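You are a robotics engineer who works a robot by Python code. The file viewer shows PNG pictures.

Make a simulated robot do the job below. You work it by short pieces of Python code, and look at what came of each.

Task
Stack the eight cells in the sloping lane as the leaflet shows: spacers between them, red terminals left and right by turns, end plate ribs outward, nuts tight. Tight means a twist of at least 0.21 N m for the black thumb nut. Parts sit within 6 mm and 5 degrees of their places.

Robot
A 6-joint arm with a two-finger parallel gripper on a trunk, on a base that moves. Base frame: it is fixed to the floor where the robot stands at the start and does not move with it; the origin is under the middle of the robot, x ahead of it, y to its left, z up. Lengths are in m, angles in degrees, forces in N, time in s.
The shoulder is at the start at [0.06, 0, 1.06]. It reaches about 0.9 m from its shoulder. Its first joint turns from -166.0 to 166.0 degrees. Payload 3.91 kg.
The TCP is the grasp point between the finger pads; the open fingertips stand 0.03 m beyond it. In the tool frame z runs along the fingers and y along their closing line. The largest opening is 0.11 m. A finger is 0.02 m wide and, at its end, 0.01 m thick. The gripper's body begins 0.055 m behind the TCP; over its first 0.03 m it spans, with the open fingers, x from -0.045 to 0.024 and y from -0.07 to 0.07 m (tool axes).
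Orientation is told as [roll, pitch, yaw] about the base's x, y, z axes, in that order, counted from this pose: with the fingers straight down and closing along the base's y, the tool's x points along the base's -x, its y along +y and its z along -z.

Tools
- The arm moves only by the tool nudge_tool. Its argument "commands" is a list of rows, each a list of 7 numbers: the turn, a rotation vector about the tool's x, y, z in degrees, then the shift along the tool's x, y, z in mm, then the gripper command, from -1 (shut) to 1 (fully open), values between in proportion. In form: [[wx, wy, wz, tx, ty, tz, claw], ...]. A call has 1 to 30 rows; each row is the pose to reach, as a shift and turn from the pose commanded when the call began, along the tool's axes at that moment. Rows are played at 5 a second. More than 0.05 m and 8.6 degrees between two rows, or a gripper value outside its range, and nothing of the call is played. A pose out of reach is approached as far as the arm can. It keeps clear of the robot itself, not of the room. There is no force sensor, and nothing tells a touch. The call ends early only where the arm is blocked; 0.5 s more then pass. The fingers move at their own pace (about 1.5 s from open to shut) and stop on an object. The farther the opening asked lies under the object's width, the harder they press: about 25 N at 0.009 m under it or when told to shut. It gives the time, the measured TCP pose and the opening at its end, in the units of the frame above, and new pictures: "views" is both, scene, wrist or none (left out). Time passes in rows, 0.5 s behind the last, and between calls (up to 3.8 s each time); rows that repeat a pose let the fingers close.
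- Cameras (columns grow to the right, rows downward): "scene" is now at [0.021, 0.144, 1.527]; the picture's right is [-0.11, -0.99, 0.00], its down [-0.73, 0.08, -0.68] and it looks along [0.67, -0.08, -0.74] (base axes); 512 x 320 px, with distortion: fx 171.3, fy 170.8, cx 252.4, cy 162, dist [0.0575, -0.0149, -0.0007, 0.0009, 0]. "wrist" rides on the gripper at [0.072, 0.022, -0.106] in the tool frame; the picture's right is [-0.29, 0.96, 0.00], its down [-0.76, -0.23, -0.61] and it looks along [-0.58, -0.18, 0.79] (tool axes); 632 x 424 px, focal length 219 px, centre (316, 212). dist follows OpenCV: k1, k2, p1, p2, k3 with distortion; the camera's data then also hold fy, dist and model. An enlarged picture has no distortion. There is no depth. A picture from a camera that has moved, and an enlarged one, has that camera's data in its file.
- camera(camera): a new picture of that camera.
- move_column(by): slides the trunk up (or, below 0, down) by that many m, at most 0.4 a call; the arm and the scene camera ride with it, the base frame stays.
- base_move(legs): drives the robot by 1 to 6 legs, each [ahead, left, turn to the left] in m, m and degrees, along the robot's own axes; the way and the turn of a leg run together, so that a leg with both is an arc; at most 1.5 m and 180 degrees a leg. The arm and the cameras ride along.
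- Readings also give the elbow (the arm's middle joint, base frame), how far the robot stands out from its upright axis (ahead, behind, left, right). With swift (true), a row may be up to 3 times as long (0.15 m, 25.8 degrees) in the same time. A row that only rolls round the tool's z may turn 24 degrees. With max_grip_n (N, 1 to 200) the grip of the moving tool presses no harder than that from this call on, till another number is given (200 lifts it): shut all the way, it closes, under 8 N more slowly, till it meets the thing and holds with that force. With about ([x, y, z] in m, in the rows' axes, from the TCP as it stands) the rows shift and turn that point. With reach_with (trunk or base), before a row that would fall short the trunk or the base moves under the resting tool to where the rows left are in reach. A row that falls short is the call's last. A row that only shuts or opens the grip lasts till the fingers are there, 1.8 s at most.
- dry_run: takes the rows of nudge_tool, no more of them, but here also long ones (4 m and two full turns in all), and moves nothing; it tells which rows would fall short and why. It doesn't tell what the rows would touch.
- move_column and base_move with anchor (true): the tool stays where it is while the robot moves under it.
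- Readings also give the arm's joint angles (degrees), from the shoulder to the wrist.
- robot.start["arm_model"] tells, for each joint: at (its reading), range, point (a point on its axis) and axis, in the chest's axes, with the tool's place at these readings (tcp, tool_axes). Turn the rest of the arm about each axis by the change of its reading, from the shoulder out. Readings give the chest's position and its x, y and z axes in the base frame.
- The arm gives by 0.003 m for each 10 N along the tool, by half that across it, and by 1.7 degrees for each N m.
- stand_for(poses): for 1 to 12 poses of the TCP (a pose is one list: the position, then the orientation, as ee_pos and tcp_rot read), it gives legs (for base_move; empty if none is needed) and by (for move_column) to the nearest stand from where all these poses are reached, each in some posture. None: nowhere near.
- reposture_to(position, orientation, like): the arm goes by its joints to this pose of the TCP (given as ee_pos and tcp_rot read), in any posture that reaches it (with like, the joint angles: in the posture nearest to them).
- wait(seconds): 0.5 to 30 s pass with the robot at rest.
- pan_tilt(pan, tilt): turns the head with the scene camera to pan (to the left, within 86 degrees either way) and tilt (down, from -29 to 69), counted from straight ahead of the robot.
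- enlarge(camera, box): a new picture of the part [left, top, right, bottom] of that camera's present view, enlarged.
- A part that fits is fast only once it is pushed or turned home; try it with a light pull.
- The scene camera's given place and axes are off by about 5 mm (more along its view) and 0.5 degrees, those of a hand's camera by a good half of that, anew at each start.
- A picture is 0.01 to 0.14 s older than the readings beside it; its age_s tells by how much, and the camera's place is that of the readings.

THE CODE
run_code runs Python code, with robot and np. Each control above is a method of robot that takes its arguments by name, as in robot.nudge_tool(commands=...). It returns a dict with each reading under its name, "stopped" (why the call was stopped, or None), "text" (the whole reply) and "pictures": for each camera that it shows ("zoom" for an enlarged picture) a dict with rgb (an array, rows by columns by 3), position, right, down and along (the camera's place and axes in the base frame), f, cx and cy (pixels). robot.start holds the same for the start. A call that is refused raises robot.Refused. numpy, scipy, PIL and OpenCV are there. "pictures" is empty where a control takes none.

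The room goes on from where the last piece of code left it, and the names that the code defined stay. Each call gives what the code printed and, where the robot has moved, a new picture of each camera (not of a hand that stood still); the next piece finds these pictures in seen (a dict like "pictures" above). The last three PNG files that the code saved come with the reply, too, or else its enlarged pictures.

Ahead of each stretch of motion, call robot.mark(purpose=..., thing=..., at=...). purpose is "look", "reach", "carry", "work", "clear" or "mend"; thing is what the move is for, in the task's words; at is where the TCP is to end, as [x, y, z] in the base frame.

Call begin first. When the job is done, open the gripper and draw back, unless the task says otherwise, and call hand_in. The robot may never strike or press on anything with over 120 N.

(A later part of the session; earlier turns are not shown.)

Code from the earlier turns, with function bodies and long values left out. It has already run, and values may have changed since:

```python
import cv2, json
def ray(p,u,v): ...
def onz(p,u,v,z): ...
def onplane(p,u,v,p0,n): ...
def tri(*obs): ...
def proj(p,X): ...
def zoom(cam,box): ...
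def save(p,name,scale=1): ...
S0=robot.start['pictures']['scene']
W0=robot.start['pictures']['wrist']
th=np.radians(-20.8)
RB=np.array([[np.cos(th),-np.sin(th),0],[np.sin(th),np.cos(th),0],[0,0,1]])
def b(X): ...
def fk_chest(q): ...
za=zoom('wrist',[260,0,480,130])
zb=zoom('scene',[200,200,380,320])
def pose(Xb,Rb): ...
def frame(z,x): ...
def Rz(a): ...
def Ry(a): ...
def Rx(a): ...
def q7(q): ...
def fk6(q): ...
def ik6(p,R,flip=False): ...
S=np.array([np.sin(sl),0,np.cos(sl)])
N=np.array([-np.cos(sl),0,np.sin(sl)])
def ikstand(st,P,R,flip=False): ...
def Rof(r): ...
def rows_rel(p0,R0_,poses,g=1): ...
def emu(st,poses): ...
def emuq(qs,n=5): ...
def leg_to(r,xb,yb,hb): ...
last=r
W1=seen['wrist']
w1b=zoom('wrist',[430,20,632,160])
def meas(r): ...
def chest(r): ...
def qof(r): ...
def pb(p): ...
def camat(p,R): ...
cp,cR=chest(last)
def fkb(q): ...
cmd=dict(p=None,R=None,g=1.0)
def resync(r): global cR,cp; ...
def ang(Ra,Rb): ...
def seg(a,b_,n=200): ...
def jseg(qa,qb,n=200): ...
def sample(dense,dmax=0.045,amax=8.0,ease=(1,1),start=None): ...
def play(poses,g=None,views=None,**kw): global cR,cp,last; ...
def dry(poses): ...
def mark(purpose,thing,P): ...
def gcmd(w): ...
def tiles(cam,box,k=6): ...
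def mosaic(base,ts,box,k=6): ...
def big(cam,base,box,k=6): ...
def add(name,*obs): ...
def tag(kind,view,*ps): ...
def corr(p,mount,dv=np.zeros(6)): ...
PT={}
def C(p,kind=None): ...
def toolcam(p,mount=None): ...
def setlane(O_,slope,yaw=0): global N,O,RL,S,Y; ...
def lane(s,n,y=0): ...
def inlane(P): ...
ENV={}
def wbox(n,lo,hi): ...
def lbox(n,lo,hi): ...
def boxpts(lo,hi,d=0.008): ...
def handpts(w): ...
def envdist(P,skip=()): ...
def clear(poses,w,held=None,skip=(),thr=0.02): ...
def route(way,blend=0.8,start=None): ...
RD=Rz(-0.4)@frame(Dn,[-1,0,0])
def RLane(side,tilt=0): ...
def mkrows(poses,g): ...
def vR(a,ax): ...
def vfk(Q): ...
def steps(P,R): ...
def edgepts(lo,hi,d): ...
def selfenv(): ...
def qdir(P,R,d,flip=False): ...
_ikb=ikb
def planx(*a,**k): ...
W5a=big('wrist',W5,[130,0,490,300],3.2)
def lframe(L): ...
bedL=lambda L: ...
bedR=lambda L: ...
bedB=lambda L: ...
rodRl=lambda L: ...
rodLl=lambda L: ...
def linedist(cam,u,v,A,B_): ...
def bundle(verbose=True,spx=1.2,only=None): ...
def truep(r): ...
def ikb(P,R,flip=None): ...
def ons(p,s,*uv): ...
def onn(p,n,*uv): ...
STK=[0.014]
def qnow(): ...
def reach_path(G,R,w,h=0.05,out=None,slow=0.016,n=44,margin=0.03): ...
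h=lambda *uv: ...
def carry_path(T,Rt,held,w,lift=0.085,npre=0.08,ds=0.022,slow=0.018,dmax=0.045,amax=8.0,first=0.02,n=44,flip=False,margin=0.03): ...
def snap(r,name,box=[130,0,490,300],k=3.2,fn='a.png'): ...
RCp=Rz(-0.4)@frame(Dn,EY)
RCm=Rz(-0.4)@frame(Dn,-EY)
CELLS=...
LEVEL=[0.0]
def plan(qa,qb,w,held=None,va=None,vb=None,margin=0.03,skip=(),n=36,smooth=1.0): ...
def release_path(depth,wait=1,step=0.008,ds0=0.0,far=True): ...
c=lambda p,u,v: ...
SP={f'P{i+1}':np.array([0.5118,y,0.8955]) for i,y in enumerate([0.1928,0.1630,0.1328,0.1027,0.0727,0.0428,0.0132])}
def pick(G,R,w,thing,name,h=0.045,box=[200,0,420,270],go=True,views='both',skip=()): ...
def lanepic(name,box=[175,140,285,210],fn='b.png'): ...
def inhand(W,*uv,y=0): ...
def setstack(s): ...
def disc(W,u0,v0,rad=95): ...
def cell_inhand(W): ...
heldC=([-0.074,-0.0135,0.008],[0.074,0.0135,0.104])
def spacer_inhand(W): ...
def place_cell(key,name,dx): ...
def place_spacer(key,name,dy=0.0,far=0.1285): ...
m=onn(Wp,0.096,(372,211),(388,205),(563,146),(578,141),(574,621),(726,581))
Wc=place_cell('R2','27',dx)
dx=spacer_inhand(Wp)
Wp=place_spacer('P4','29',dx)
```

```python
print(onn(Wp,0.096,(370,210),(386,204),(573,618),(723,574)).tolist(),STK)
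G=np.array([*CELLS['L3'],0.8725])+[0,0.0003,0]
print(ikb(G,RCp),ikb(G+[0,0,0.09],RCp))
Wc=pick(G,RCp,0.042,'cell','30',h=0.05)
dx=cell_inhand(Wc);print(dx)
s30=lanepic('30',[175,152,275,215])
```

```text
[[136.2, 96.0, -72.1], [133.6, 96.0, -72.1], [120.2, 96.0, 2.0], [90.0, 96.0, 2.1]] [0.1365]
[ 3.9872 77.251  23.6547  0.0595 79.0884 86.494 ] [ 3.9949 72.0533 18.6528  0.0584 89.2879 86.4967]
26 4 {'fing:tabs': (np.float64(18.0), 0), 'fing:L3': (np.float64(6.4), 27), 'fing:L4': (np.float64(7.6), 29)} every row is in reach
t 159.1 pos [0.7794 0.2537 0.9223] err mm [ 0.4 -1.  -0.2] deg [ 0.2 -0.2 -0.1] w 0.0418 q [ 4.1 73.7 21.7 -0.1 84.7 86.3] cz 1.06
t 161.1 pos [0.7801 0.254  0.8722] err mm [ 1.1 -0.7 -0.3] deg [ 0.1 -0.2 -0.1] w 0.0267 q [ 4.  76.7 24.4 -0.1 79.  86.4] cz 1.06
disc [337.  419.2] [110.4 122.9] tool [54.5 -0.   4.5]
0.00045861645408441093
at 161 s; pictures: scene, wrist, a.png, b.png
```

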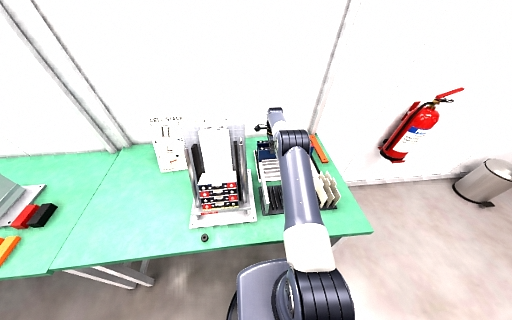

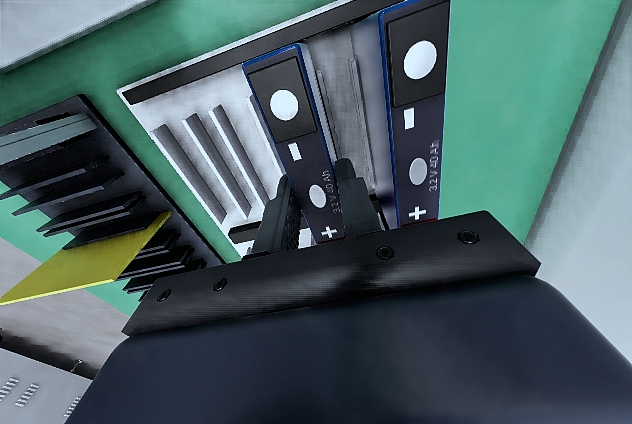

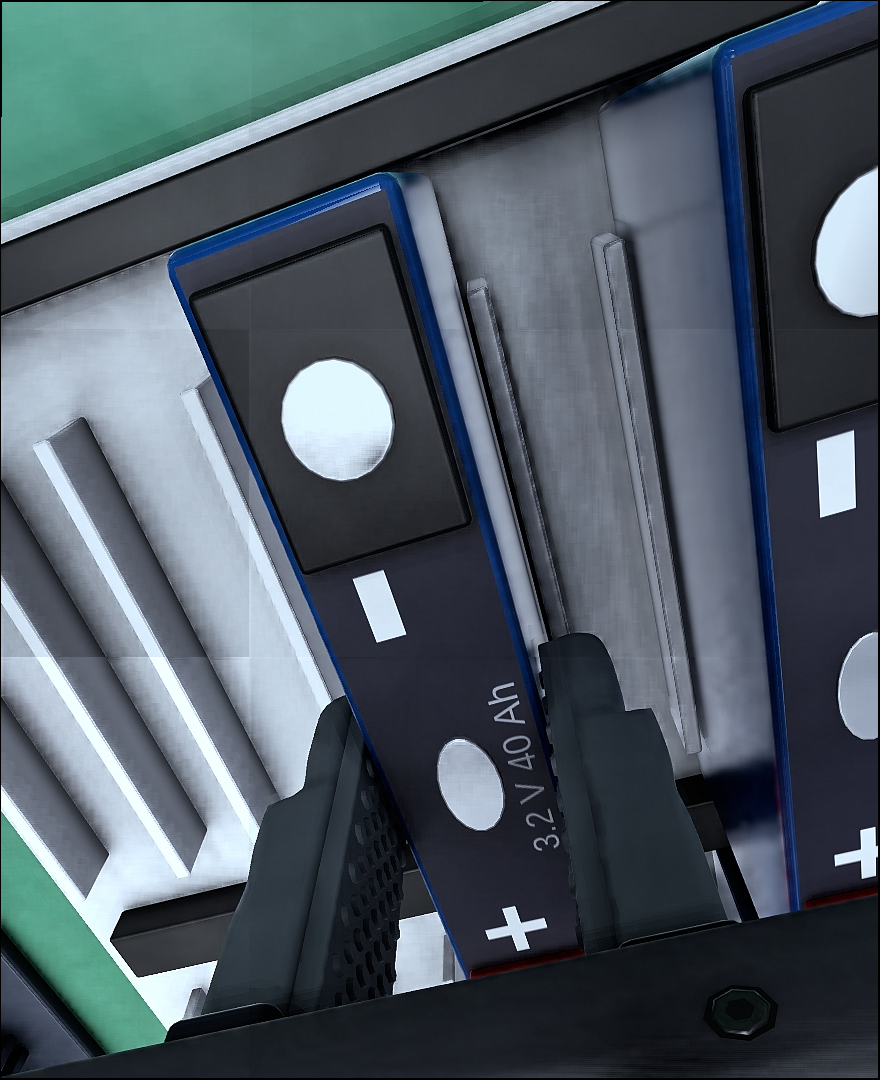

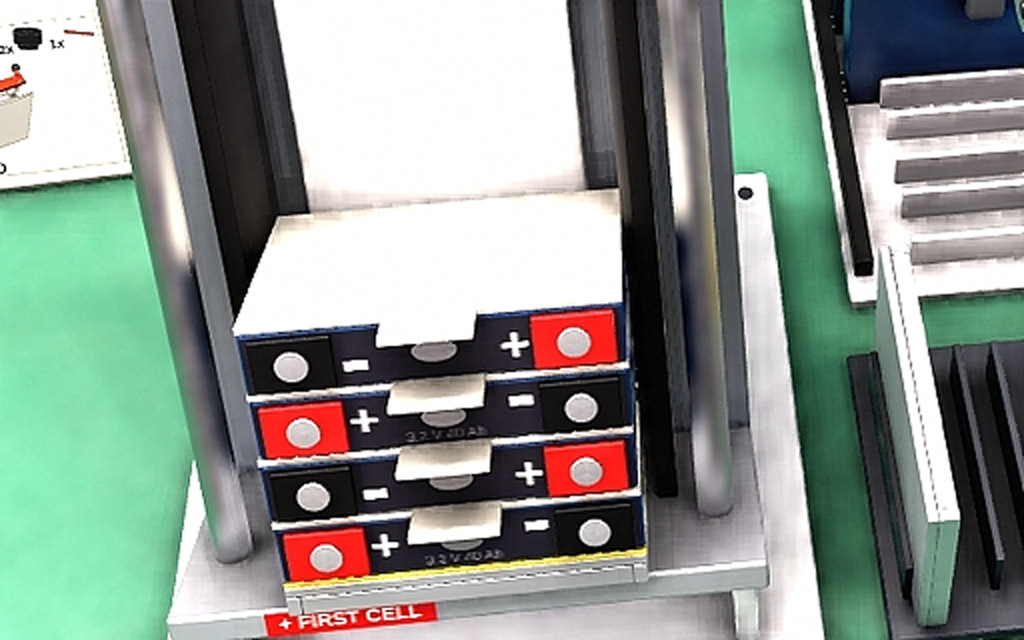

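```python
YB=-0.0002
def place_cell(key,name,dx,lift=0.09):
    ENV.pop(key,None);LEVEL[0]=6
    Rt=RLane(-1,9.3);T=lane(STK[0]+0.0324,0.1064,dx+YB)
    p1,p2=carry_path(T,Rt,heldC,0.027,lift=lift,npre=0.08,ds=0.02,slow=0.017);LEVEL[0]=0
    cl=clear(p1+p2,0.027,heldC,thr=0.02);d=dry(p1+p2);print(len(p1),len(p2),{k:(float(v[0]),v[1]) for k,v in cl.items()},d,'tilt',round(max(abs(R[2,0]) for p,R in p1),2),'q range',plan.q.min(0).round(),plan.q.max(0).round())
    assert d.startswith('every') and all(v[0]>-1.2 for v in cl.values()) and all(v[1]>=len(p1)-1 or v[1]<3 or v[0]>15 for v in cl.values())
    mark('carry','cell',T)
    if len(p1+p2)>30:
        k=min(len(p1),30);play(p1[:k],-1);p1=p1[k:]
    r=play(p1+p2,-1,views='wrist');tp=1000*inlane(truep(r));print(tp,1000*inlane(T))
    snap(r,'W'+name+'x',[200,0,420,270],3,'c.png')
    if np.abs(tp.mean(0)-1000*inlane(T)).max()>3.5 or r['width']<0.025: raise RuntimeError('check')
    out=release_path(0.023,wait=2,far=False)
    out=out[:-1]+[(out[-2][0]+0.010*N+0.002*S,Rt),(out[-2][0]+0.017*N+0.004*S,Rt)]
    mark('clear','cell',out[-1][0])
    r=play(out,gcmd(0.032),views='wrist')
    setstack(STK[0]+0.0272)
    return snap(r,'W'+name,[200,0,420,270],4)
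setstack(0.1363)
Wc=place_cell('L3','31',dx,lift=0.07)
```

```text
30 6 {'fing:L4': (15.4, 0), 'held:bench': (5.8, 0), 'held:stack': (2.3, 35), 'held:tabs': (2.1, 35), 'held:termL': (3.3, 35), 'held:termR': (3.3, 35), 'held:guideL': (0.9, 33), 'held:guideR': (1.5, 34), 'fing:tabs': (3.8, 35), 'fing:stack': (4.4, 35), 'held:bed': (1.6, 35), 'held:back': (16.6, 35)} every row is in reach tilt 0.13 q range [-64.   4.  20. -81.  46.  18.] [  4.  72. 120.   3. 101.  86.]
t 167.6 pos [0.4247 0.5338 1.0628] err mm [-2.7  0.4 -0.2] deg [-0.89  0.31 -0.15] w 0.0267 q [-57.6  11.7 119.4 -78.6  45.7  26.2] cz 1.06
t 169.9 pos [0.4918 0.5335 1.0124] err mm [-0.4  0.5  0.4] deg [-0.48 -0.03 -0.02] w 0.0267 q [-47.3  24.4 115.7 -96.9  38.2  40.1] cz 1.06
[[168.8429 106.9458   0.7425]
 [168.9139 106.8006  -0.6457]
 [168.9657 106.9908   1.2639]] [168.7    106.4      0.2586]
t 173.3 pos [0.452  0.533  1.0354] err mm [ 0.1 -0.2  0.9] deg [-0.18  0.08 -0.18] w 0.0318 q [-53.2  17.9 119.2 -88.9  42.1  35.2] cz 1.06
at 173 s; pictures: scene, wrist, c.png, a.png
```

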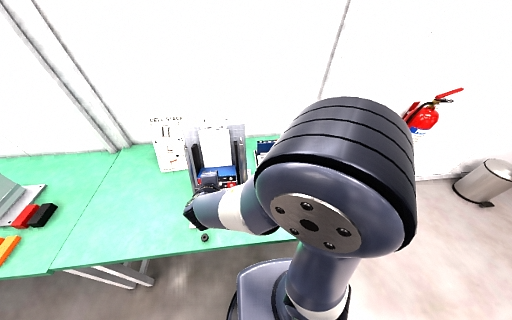

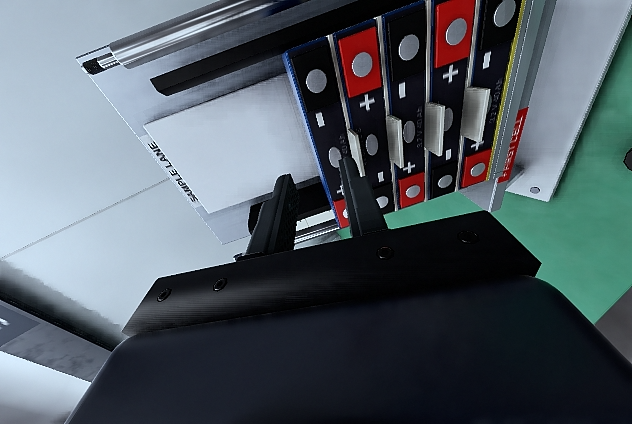

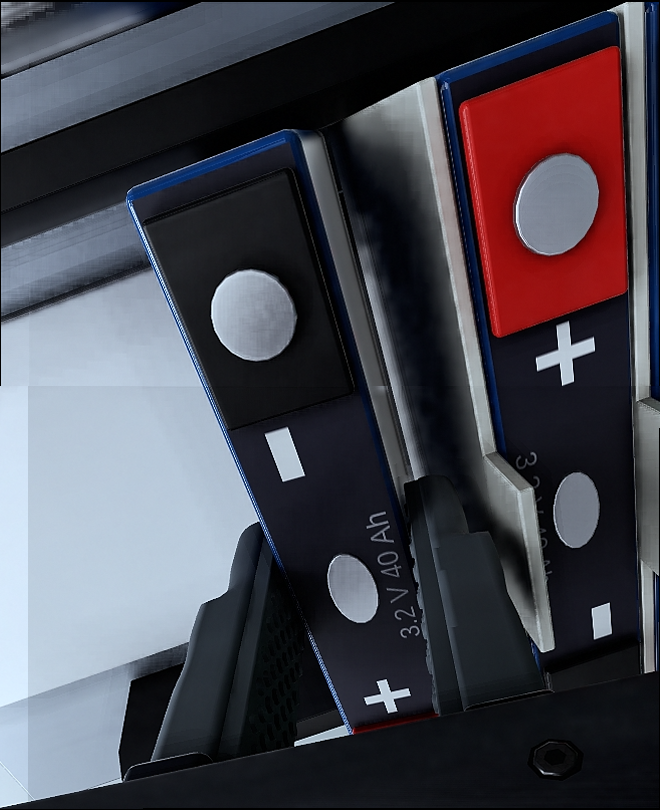

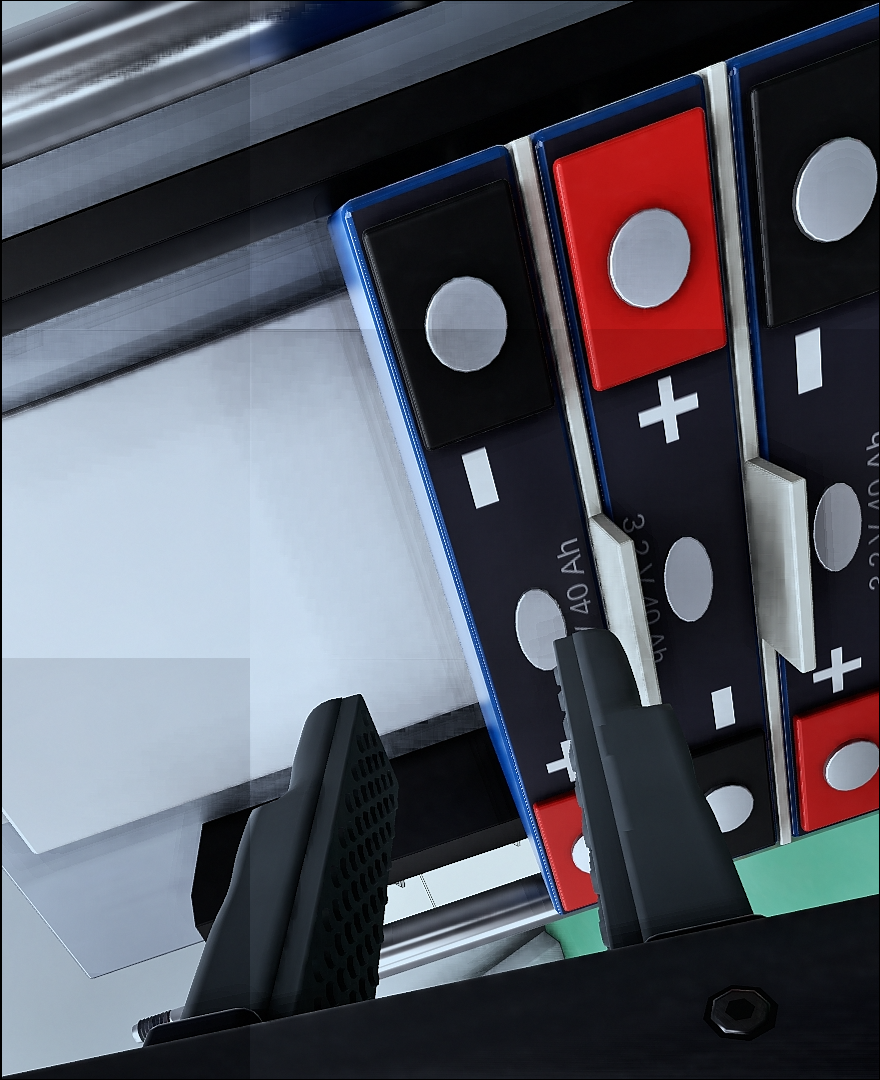

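```python
setstack(0.1636)
print('edge',[onz(C(W5a),u,v,0.762) for u,v in [(0,688),(180,865)]],[onz(C(w1b),u,v,0.762) for u,v in [(0,120),(360,0)]])
print('corner',tri((C(S0),330.5,238),(C(W0),318,88),(C(W1),251,114)))
tag('w','W0',za);tag('s','S0',zb)
print('trunk',[onz(C(za),u,v,0.85)[:2]@RB[:2,:2].T for u,v in [(290,42),(330,50),(380,47),(460,29),(540,0)]],[onz(C(za),u,v,0.7)[:2]@RB[:2,:2].T for u,v in [(460,29),(540,0)]])
print('leg',[onz(C(za),u,v,0) for u,v in [(171,214),(193,214)]],[onz(C(W1),u,v,0) for u,v in [(291,85),(297,87)]])
print(cp,np.degrees(np.arctan2(cR[1,0],cR[0,0])))
cp0=cp.copy()
for st in ([0.112,0.19],[0.112,0.21],[0.105,0.19]):
    cp=np.array([*st,1.06])
    print(st,[None if q is None else q.round(0).tolist() for q in (ikb([*CELLS['R4'],0.8725],RCm),ikb([*CELLS['R4'],0.93],RCm),ikb([*CELLS['L4'],0.93],RCp),ikb(lane(0.19,0.205),RLane(-1,2)),ikb(lane(0.28,0.19),RLane(-1,9)))])
cp=cp0
```

```text
edge [array([0.3216, 0.5344, 0.762 ]), array([0.3214, 0.4521, 0.762 ])] [array([0.3185, 0.3381, 0.762 ]), array([0.3184, 0.5851, 0.762 ])]
corner (array([ 0.3153, -0.1106,  0.76  ]), array([0.0015, 0.0022, 0.0037]))
trunk [array([ 0.1533, -0.1047]), array([ 0.1645, -0.0806]), array([ 0.1722, -0.0496]), array([ 0.178 , -0.0001]), array([0.1783, 0.0478])] [array([0.1798, 0.0542]), array([0.1803, 0.1153])]
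leg [array([ 0.3579, -0.0954,  0.    ]), array([ 0.3548, -0.0541,  0.    ])] [array([ 0.3506, -0.0817,  0.    ]), array([ 0.3693, -0.0531,  0.    ])]
[0.0474 0.3002 1.0599] 0.09240028638244183
[0.112, 0.19] [[9.0, 77.0, 23.0, 0.0, 79.0, -99.0], [9.0, 73.0, 21.0, 0.0, 85.0, -99.0], [-5.0, 72.0, 24.0, 0.0, 84.0, 96.0], [-81.0, 23.0, 108.0, -75.0, 67.0, 36.0], [-71.0, 15.0, 98.0, -63.0, 63.0, 11.0]]
[0.112, 0.21] [[11.0, 78.0, 21.0, 0.0, 80.0, -100.0], [11.0, 75.0, 19.0, 0.0, 86.0, -100.0], [-4.0, 72.0, 25.0, 0.0, 84.0, 94.0], [-80.0, 21.0, 112.0, -76.0, 66.0, 37.0], [-70.0, 12.0, 101.0, -64.0, 62.0, 11.0]]
[0.105, 0.19] [[9.0, 79.0, 19.0, 0.0, 81.0, -99.0], [9.0, 76.0, 17.0, 0.0, 88.0, -99.0], [-5.0, 74.0, 20.0, 0.0, 86.0, 96.0], [-80.0, 23.0, 108.0, -75.0, 66.0, 36.0], [-70.0, 15.0, 98.0, -64.0, 62.0, 10.0]]
at 173 s; pictures: none, as the robot has not moved
```

```python
ST2=np.array([0.115,0.21]);dB=np.r_[ST2-cp[:2],0]
G=SP['P5']+[-0.0005,0.0005,0]
A=G+[0,0,0.06]-dB
qa,fl=qnow();LEVEL[0]=0
mid=planx(qa,_ikb(A,RD,False),0.032,None,qdir(cmd['p'],cmd['R'],N,fl),None,n=44)
p1=sample(mid);print(len(p1),clear(p1,0.032,thr=0.025),dry(p1))
mark('reach','spacer',G)
r=play(p1,gcmd(0.020))
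CH=[]
def drive(xb,yb,hb=0):
    global last,cp,cR
    r0=dict(last);r0['robot x, y, heading']=[*(RB@cp)[:2],np.degrees(np.arctan2(cR[1,0],cR[0,0])+th)]
    rel=(cR.T@(cmd['p']-cp),cR.T@cmd['R'])
    r=robot.base_move(legs=[leg_to(r0,xb,yb,hb)]);last=r;cp,cR=chest(r)
    print(r['stopped'],r['time_s'],'chest',cp,np.degrees(np.arctan2(cR[1,0],cR[0,0])).round(2),b([*r['robot x, y, heading'][:2],0]))
    a=(cp+cR@rel[0],cR@rel[1]);m=meas(r);f=fkb(qof(r));print(a[0],m[0],f[0],ang(a[1],m[1]),ang(a[1],f[1]))
    cmd['p']=(a[0]+m[0])/2;cmd['R']=a[1]
    return r
r=drive(*ST2)
```

```text
15 {'fing:tabs': (np.float64(17.4), 0)} every row is in reach
t 177.3 pos [0.4438 0.1636 0.9555] err mm [0.2 0.2 0. ] deg [ 0.   0.2 -0.2] w 0.02 q [ 22.1  25.1 105.4   0.   49.6 -21.8] cz 1.06
None 178.8 chest [0.1147 0.2102 1.0605] 0.01 [0.1157 0.2092 0.    ]
[0.5105 0.0741 0.9557] [0.5112 0.0738 0.9563] [0.5104 0.074  0.9569] 0.29683869344087815 0.2285189780720668
at 179 s; pictures: scene, wrist
```

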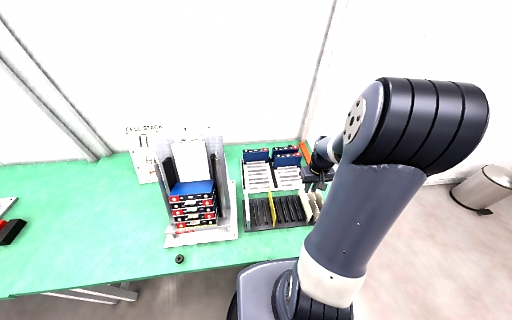

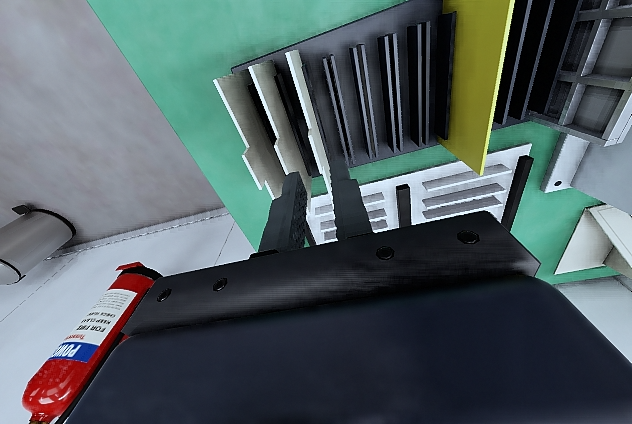

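```python
W32=seen['wrist'];tag('w','W32',W32);S32=seen['scene'];tag('s','S32',S32)
W32a=big('wrist',W32,[200,30,570,220],3.2);tag('w','W32',W32a)
def overlay(p,pts,fn,scale=1):
    im=p['rgb'].copy()
    if scale!=1: im=cv2.resize(im,None,fx=scale,fy=scale,interpolation=cv2.INTER_CUBIC)
    for X in pts:
        u,v=(proj(C(p),X)[0]+0.5)*scale-0.5
        if -50<u<3000 and -50<v<3000: cv2.drawMarker(im,(int(round(u)),int(round(v))),(255,0,255),cv2.MARKER_CROSS,12,1)
    save(im,fn)
overlay(W32a,[PT['Y2b'],PT['boltBR'],[0.4378,0.0732,0.8625],[0.4378,0.0432,0.8625],[0.4378,0.0132,0.8625],[0.5850,0.0722,0.8625]],'a.png')
s32=zoom('scene',[150,170,260,275]);tag('s','S32',s32)
overlay(s32,[PT[k] for k in ('boltFL','boltFR','nut1','labL','labR','shelfFL','shelfFR','boltBR')],'b.png',2)
```

```text
at 179 s; pictures: a.png, b.png
```

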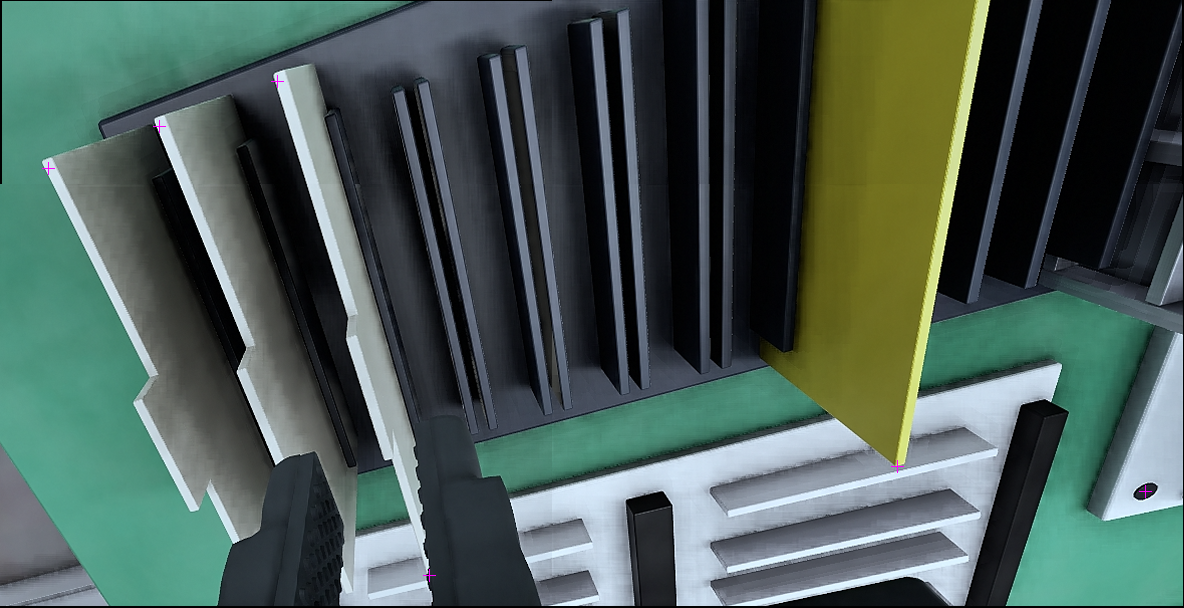

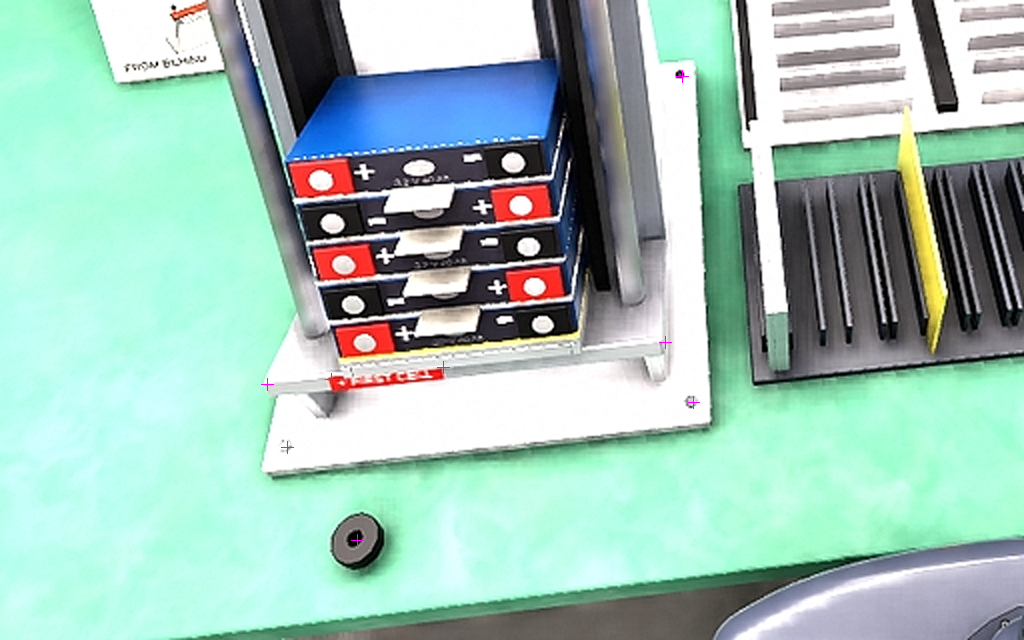

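```python
G=np.array([0.5105,0.0730,0.8950])
p2=sample(seg((cmd['p'],cmd['R']),(G,RD)),dmax=0.019)
r=play(p2+[p2[-1]],[gcmd(0.020)]*len(p2)+[-1],views='wrist')
Wp=snap(r,'W33',[200,0,420,270],4,'c.png');dx=spacer_inhand(Wp);print(dx)
assert abs(dx)<0.003 and 0.001<last['width']<0.0035
Wp=place_spacer('P5','34',dx)
```

```text
t 180.7 pos [0.5095 0.0733 0.8951] err mm [-1.   0.3  0.1] deg [ 0.1  0.2 -0.2] w 0.0021 q [ 22.2  33.3 107.8  -0.2  39.  -21.7] cz 1.06
corner 315.7 220.1 [72.5  0.8 32. ]
-0.0015493178052205653
19 5 {'fing:P6': (18.4, 0), 'fing:P6tab': (17.9, 0), 'held:bench': (3.8, 0), 'held:stack': (1.7, 23), 'held:termL': (2.7, 23), 'held:termR': (2.7, 23), 'held:guideL': (2.9, 21), 'held:guideR': (-0.5, 22), 'held:bed': (0.8, 23), 'fing:stack': (3.5, 23), 'held:back': (15.8, 23)} every row is in reach
t 186.6 pos [0.4705 0.53   1.0234] err mm [-1.6 -1.1  0.1] deg [-0.08 -0.16 -0.41] w 0.0018 q [-70.8  28.7 111.9 -86.5  58.2  45. ] cz 1.06
[[170.2084 130.8185  -2.8531]
 [170.5687 131.1442  -1.987 ]] [170.8    129.3     -1.7493]
t 188.5 pos [0.4439 0.5308 1.0377] err mm [-1.7 -0.4  0.3] deg [-0.08 -0.21 -0.1 ] w 0.0136 q [-75.1  25.7 112.9 -82.2  61.1  43.2] cz 1.06
at 189 s; pictures: scene, wrist, c.png, a.png
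```

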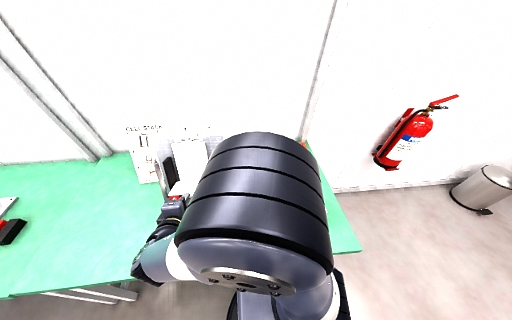

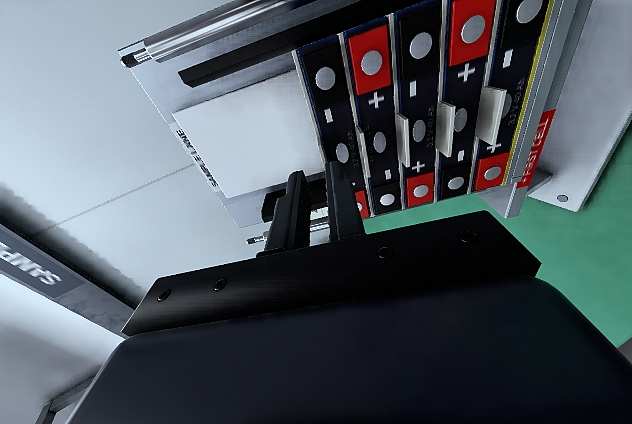

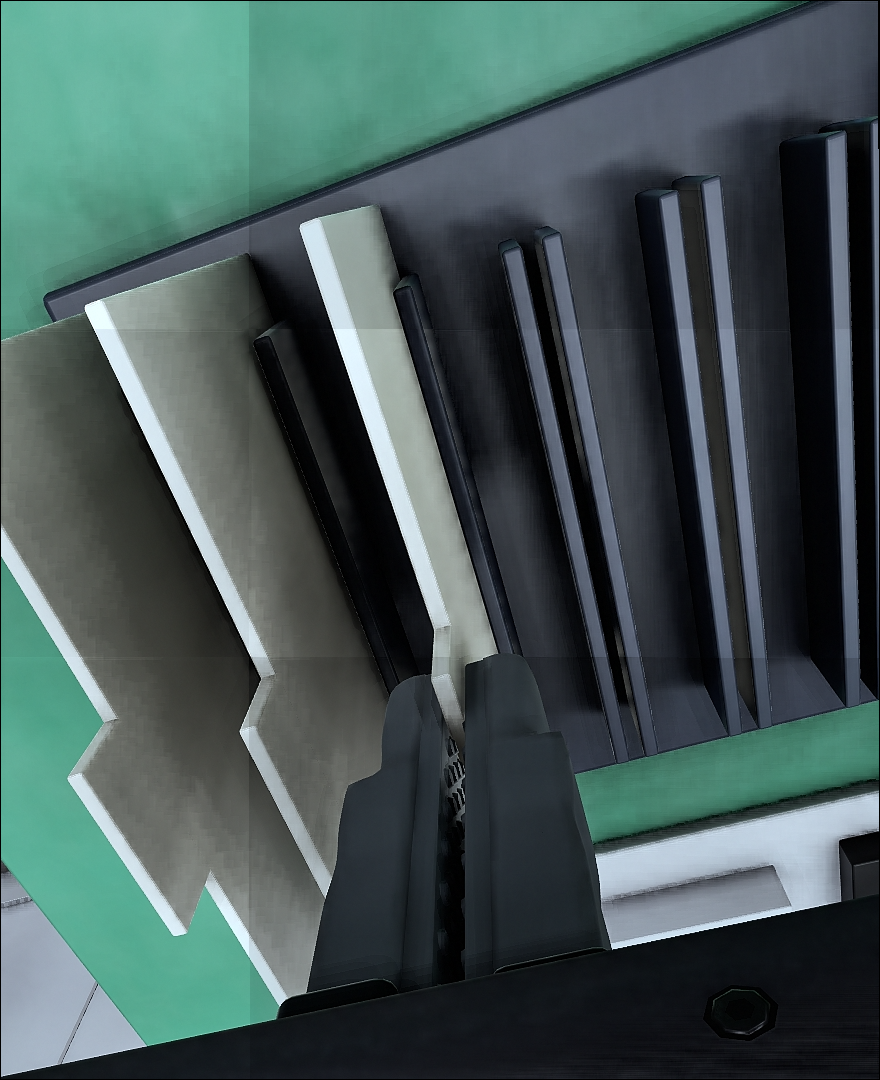

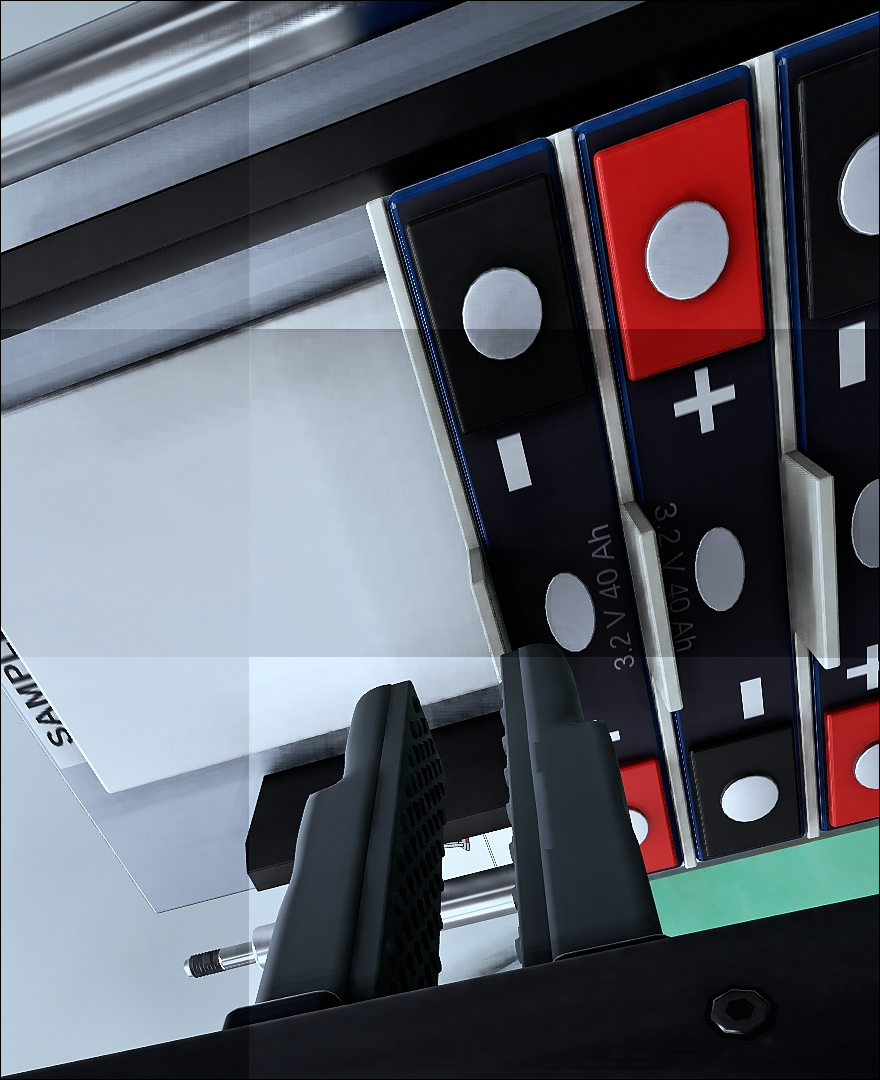

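```python
cmd['p']=cmd['p']+[-0.0011,-0.0002,0]
print(onn(Wp,0.096,(367,204),(383,198),(570,612),(720,569)).tolist(),STK)
Wc=pick(np.array([*CELLS['R3'],0.8725]),RCm,0.042,'cell','35',h=0.05)
dx=cell_inhand(Wc);print(dx)
W35=last['pictures']['wrist'];W35b=big('wrist',W35,[0,0,230,200],4.5);tag('w','W35',W35b);save(W35b,'c.png')
s35=lanepic('35',[150,150,260,255])
```

```text
[[165.3, 96.0, -73.2], [162.6, 96.0, -73.2], [149.1, 96.0, 0.9], [118.8, 96.0, 1.1]] [0.1666]
15 4 {'fing:tabs': (np.float64(20.6), 0), 'fing:R3': (np.float64(7.1), 16), 'fing:R4': (np.float64(8.9), 18)} every row is in reach
t 194.1 pos [0.7784 0.0861 0.873 ] err mm [0.7 1.3 0.5] deg [ 0.  -0.1  0. ] w 0.0268 q [  11.8   65.4   48.1    0.1   66.5 -101.4] cz 1.06
disc [335.1 418.5] [111.  125.2] tool [54.6 -0.2  4.5]
0.0005856967019830031
at 194 s; pictures: scene, wrist, a.png, c.png, b.png
```

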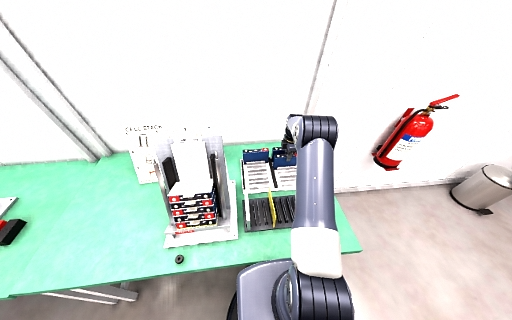

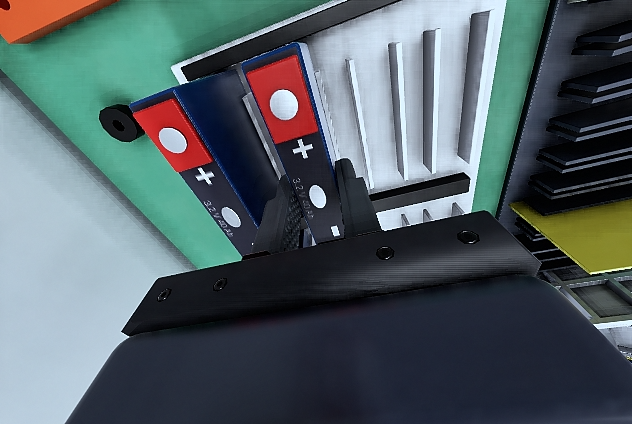

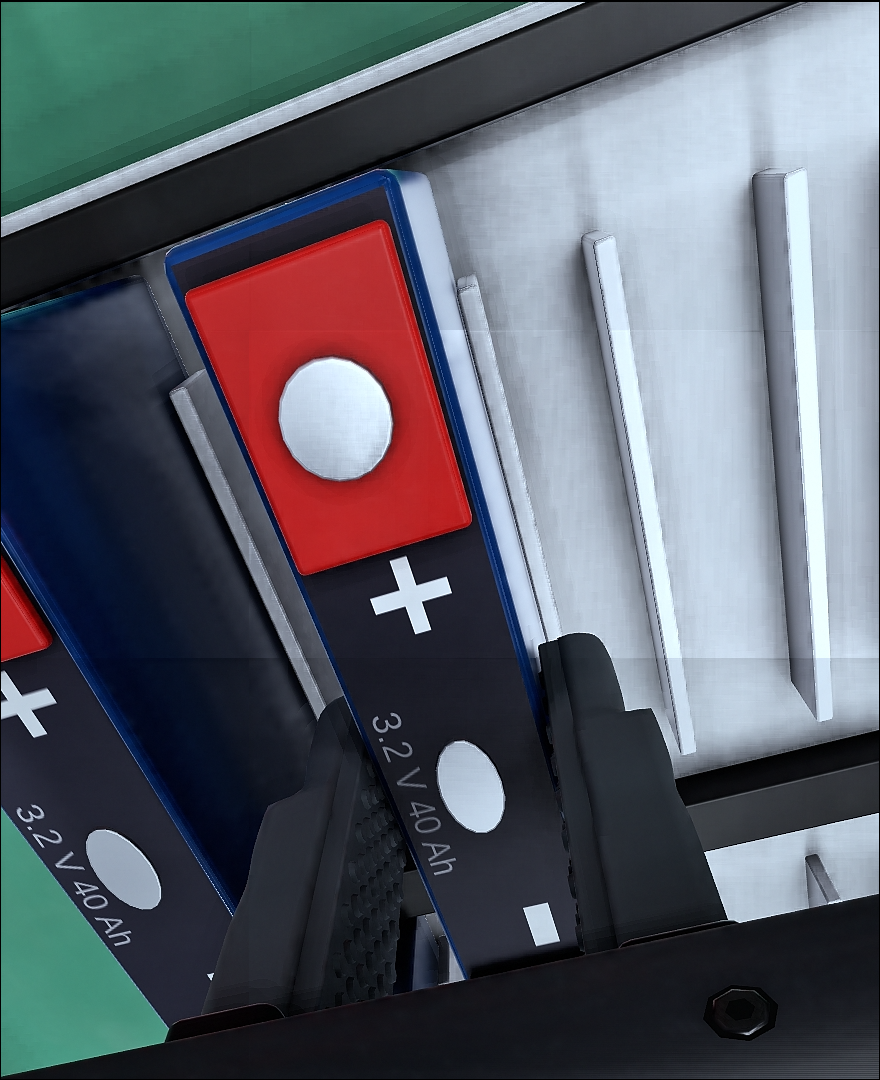

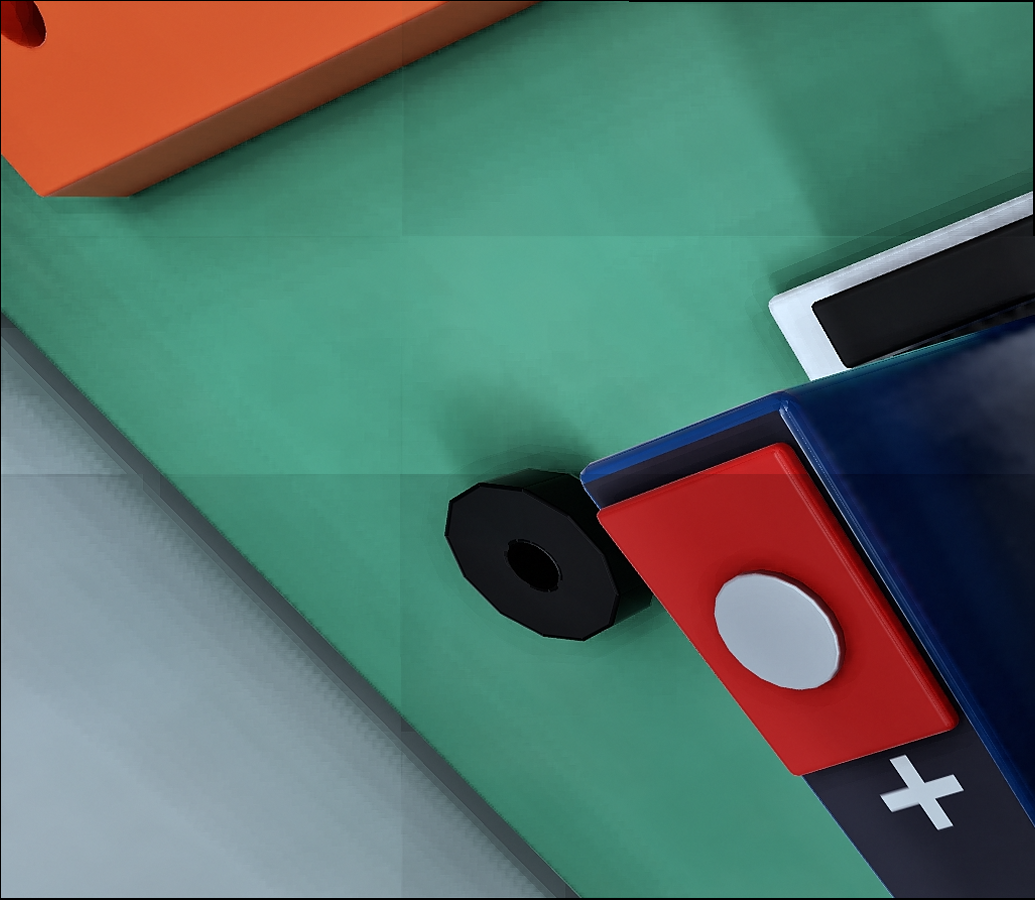

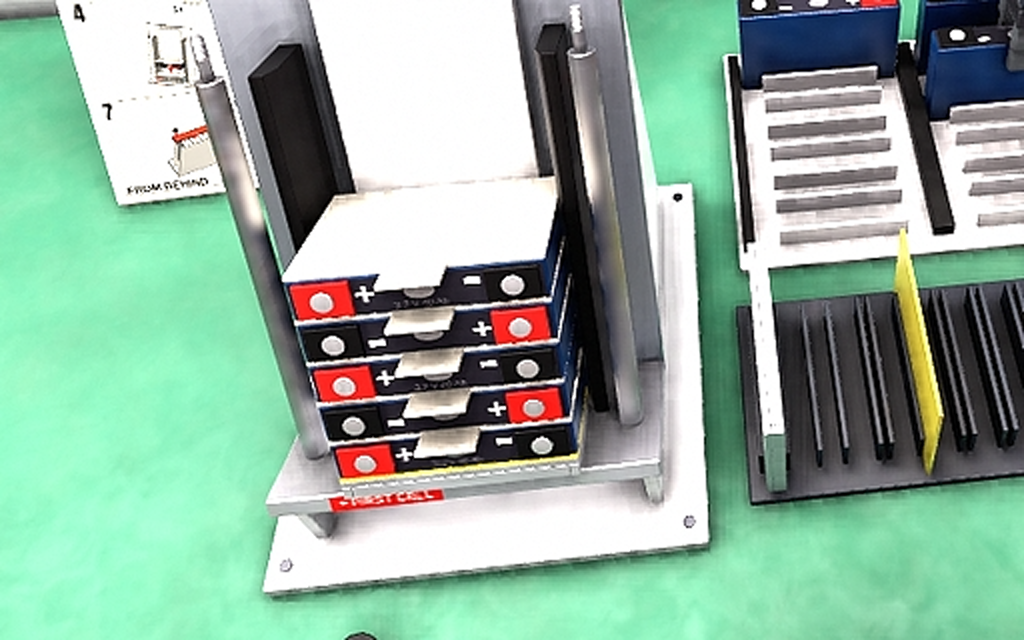

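```python
print('nut2',onz(C(W35b),533,565,0.779),'bar corner',onz(C(W35b),42,196,0.776),onz(C(W35b),130,196,0.762),'wall',onz(C(W35b),0,312,0.762),onz(C(W35b),575,897,0.762))
setstack(0.1663)
Wc=place_cell('R3','36',dx,lift=0.08)
```

```text
nut2 [0.9384 0.0193 0.779 ] bar corner [ 0.9695 -0.049   0.776 ] [ 0.9699 -0.0492  0.762 ] wall [ 1.0101 -0.044   0.762 ] [1.012  0.0895 0.762 ]
22 6 {'fing:R4': (16.7, 0), 'held:bench': (5.8, 0), 'held:stack': (2.3, 27), 'held:tabs': (2.0, 27), 'held:termL': (3.3, 27), 'held:termR': (3.3, 27), 'held:guideL': (0.8, 25), 'held:guideR': (1.6, 26), 'fing:tabs': (3.7, 27), 'fing:stack': (4.4, 27), 'held:bed': (1.6, 27), 'held:back': (16.6, 27)} every row is in reach tilt 0.13 q range [ -75.    0.   45.  -68.   60. -101.] [ 12.  59. 108.   0.  79.  24.]
t 200.0 pos [0.5022 0.5352 1.038 ] err mm [-2.3  2.1 -1.4] deg [-0.59  0.17 -0.13] w 0.0268 q [-63.9  25.7 106.2 -76.7  50.2  29. ] cz 1.06
[[196.4433 107.9452   2.4968]
 [198.2905 106.0126   2.1854]
 [197.2212 106.4539   2.6778]] [198.7    106.4      0.3857]
t 203.2 pos [0.464  0.5341 1.0608] err mm [-0.2  0.8 -1.1] deg [ 0.01 -0.47 -0.07] w 0.0318 q [-69.8  20.8 108.5 -72.7  55.   27.8] cz 1.06
at 203 s; pictures: scene, wrist, c.png, a.png
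```

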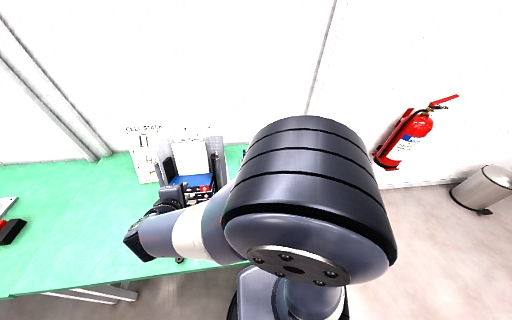

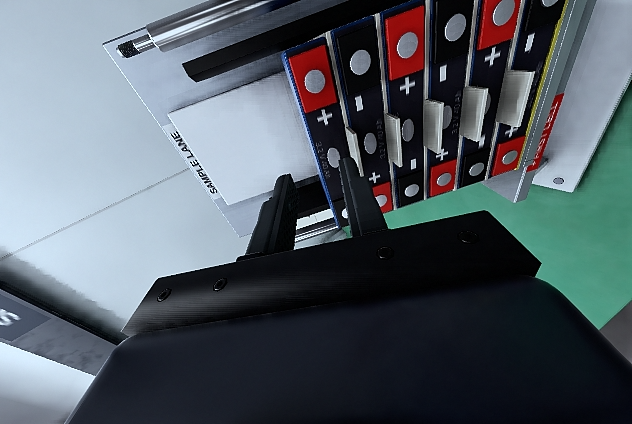

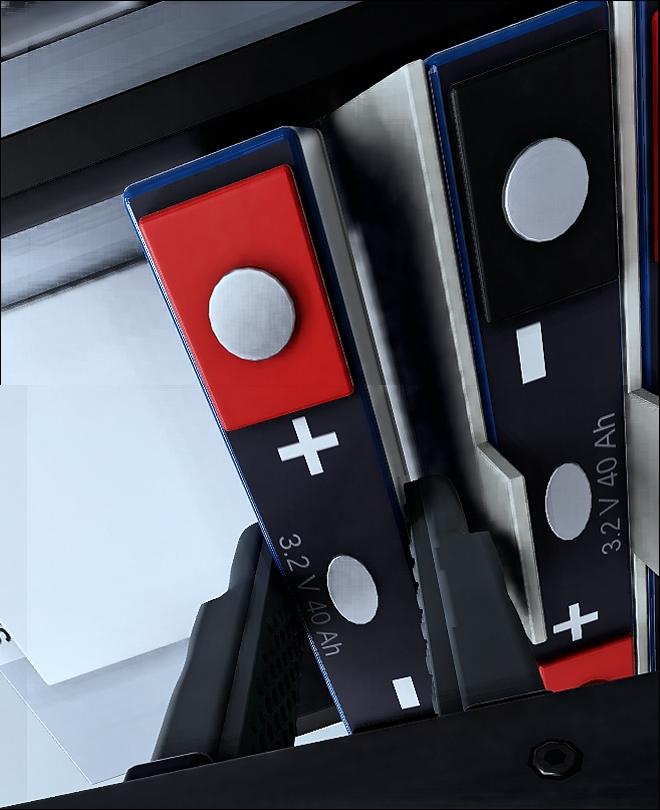

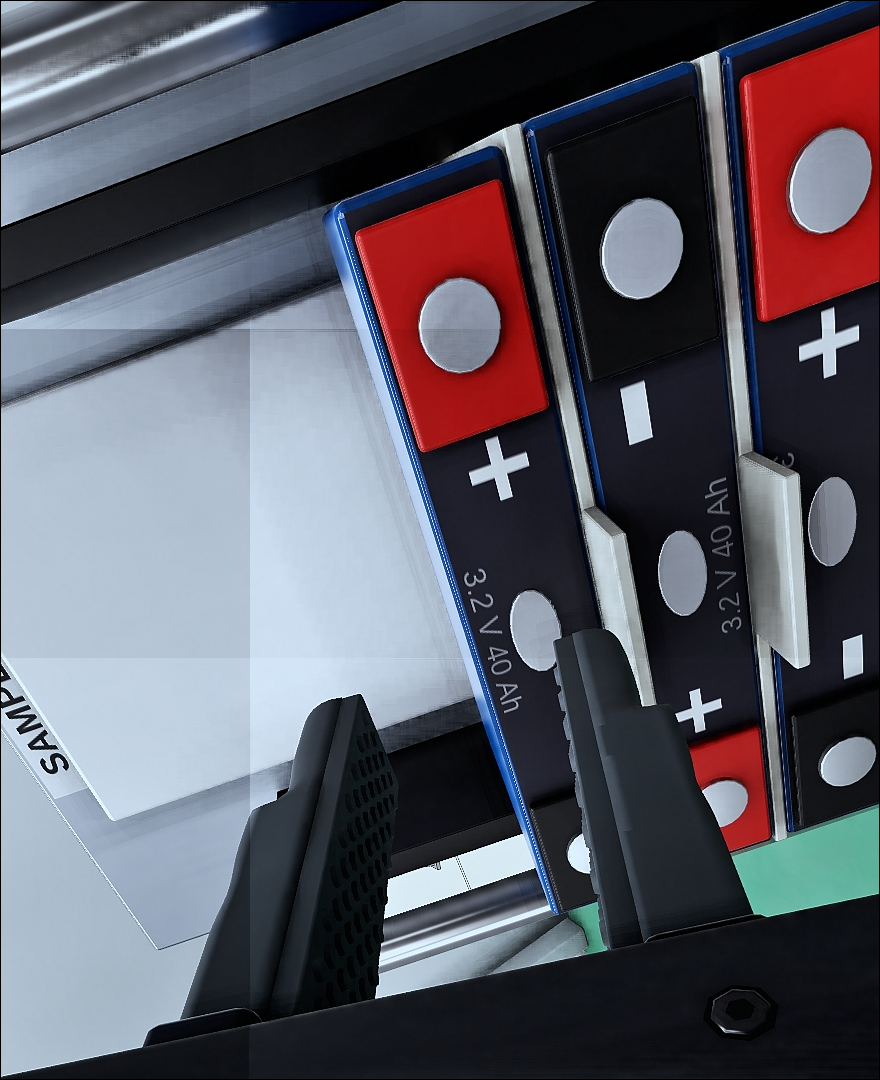

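```python
print(onn(Wc,0.096,(337,205),(557,912),(535,630),(682,573),(832,521)).tolist(),STK)
YB=-0.0009
Wp=pick(np.array([0.5102,0.0428,0.8952]),RD,0.020,'spacer','37')
dx=spacer_inhand(Wp);print(dx);save(Wp,'c.png')
s37=lanepic('37',[150,140,260,245])
assert abs(dx)<0.003 and 0.001<last['width']<0.0035
setstack(0.1937)
Wp=place_spacer('P6','38',dx)
```

```text
[[191.8, 96.0, -71.7], [191.8, 96.0, 74.1], [179.5, 96.0, 2.1], [149.2, 96.0, 1.0], [119.0, 96.0, 1.2]] [0.1935]
15 4 {'fing:tabs': (np.float64(20.1), 0), 'fing:P6tab': (np.float64(8.7), 17), 'fing:P7tab': (np.float64(8.7), 17), 'fing:P6': (np.float64(9.0), 18), 'fing:P7': (np.float64(9.0), 18)} every row is in reach
t 208.6 pos [0.5117 0.0421 0.8945] err mm [ 1.5 -0.7 -0.7] deg [ 0.2  0.3 -0.1] w 0.0018 q [ 26.3  34.6 105.1  -0.5  40.4 -25.6] cz 1.059
corner 312.5 208.8 [73.6  0.9 32. ]
-0.0003638352214135887
19 5 {'fing:P7': (18.3, 0), 'fing:P7tab': (17.7, 0), 'held:bench': (4.0, 0), 'held:stack': (1.7, 23), 'held:termL': (2.7, 23), 'held:termR': (2.7, 23), 'held:guideL': (2.5, 21), 'held:guideR': (-0.1, 22), 'held:bed': (0.8, 23), 'fing:stack': (3.5, 23), 'held:back': (15.8, 23), 'held:support': (19.3, 23)} every row is in reach
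t 214.2 pos [0.483  0.5336 1.051 ] err mm [-1.5  2.   0.2] deg [-0.38  0.02 -0.33] w 0.0018 q [-68.8  25.4 109.7 -84.1  57.2  38.2] cz 1.06
[[200.4778 130.7506   0.7713]
 [200.4533 130.8481   1.0261]] [200.9    129.3     -1.2638]
t 216.1 pos [0.4586 0.5323 1.0643] err mm [ 0.6  0.6 -0.6] deg [-0.29 -0.3   0.08] w 0.014 q [-72.8  22.4 110.8 -80.6  60.2  36.9] cz 1.06
at 216 s; pictures: scene, wrist, c.png, b.png, a.png
```

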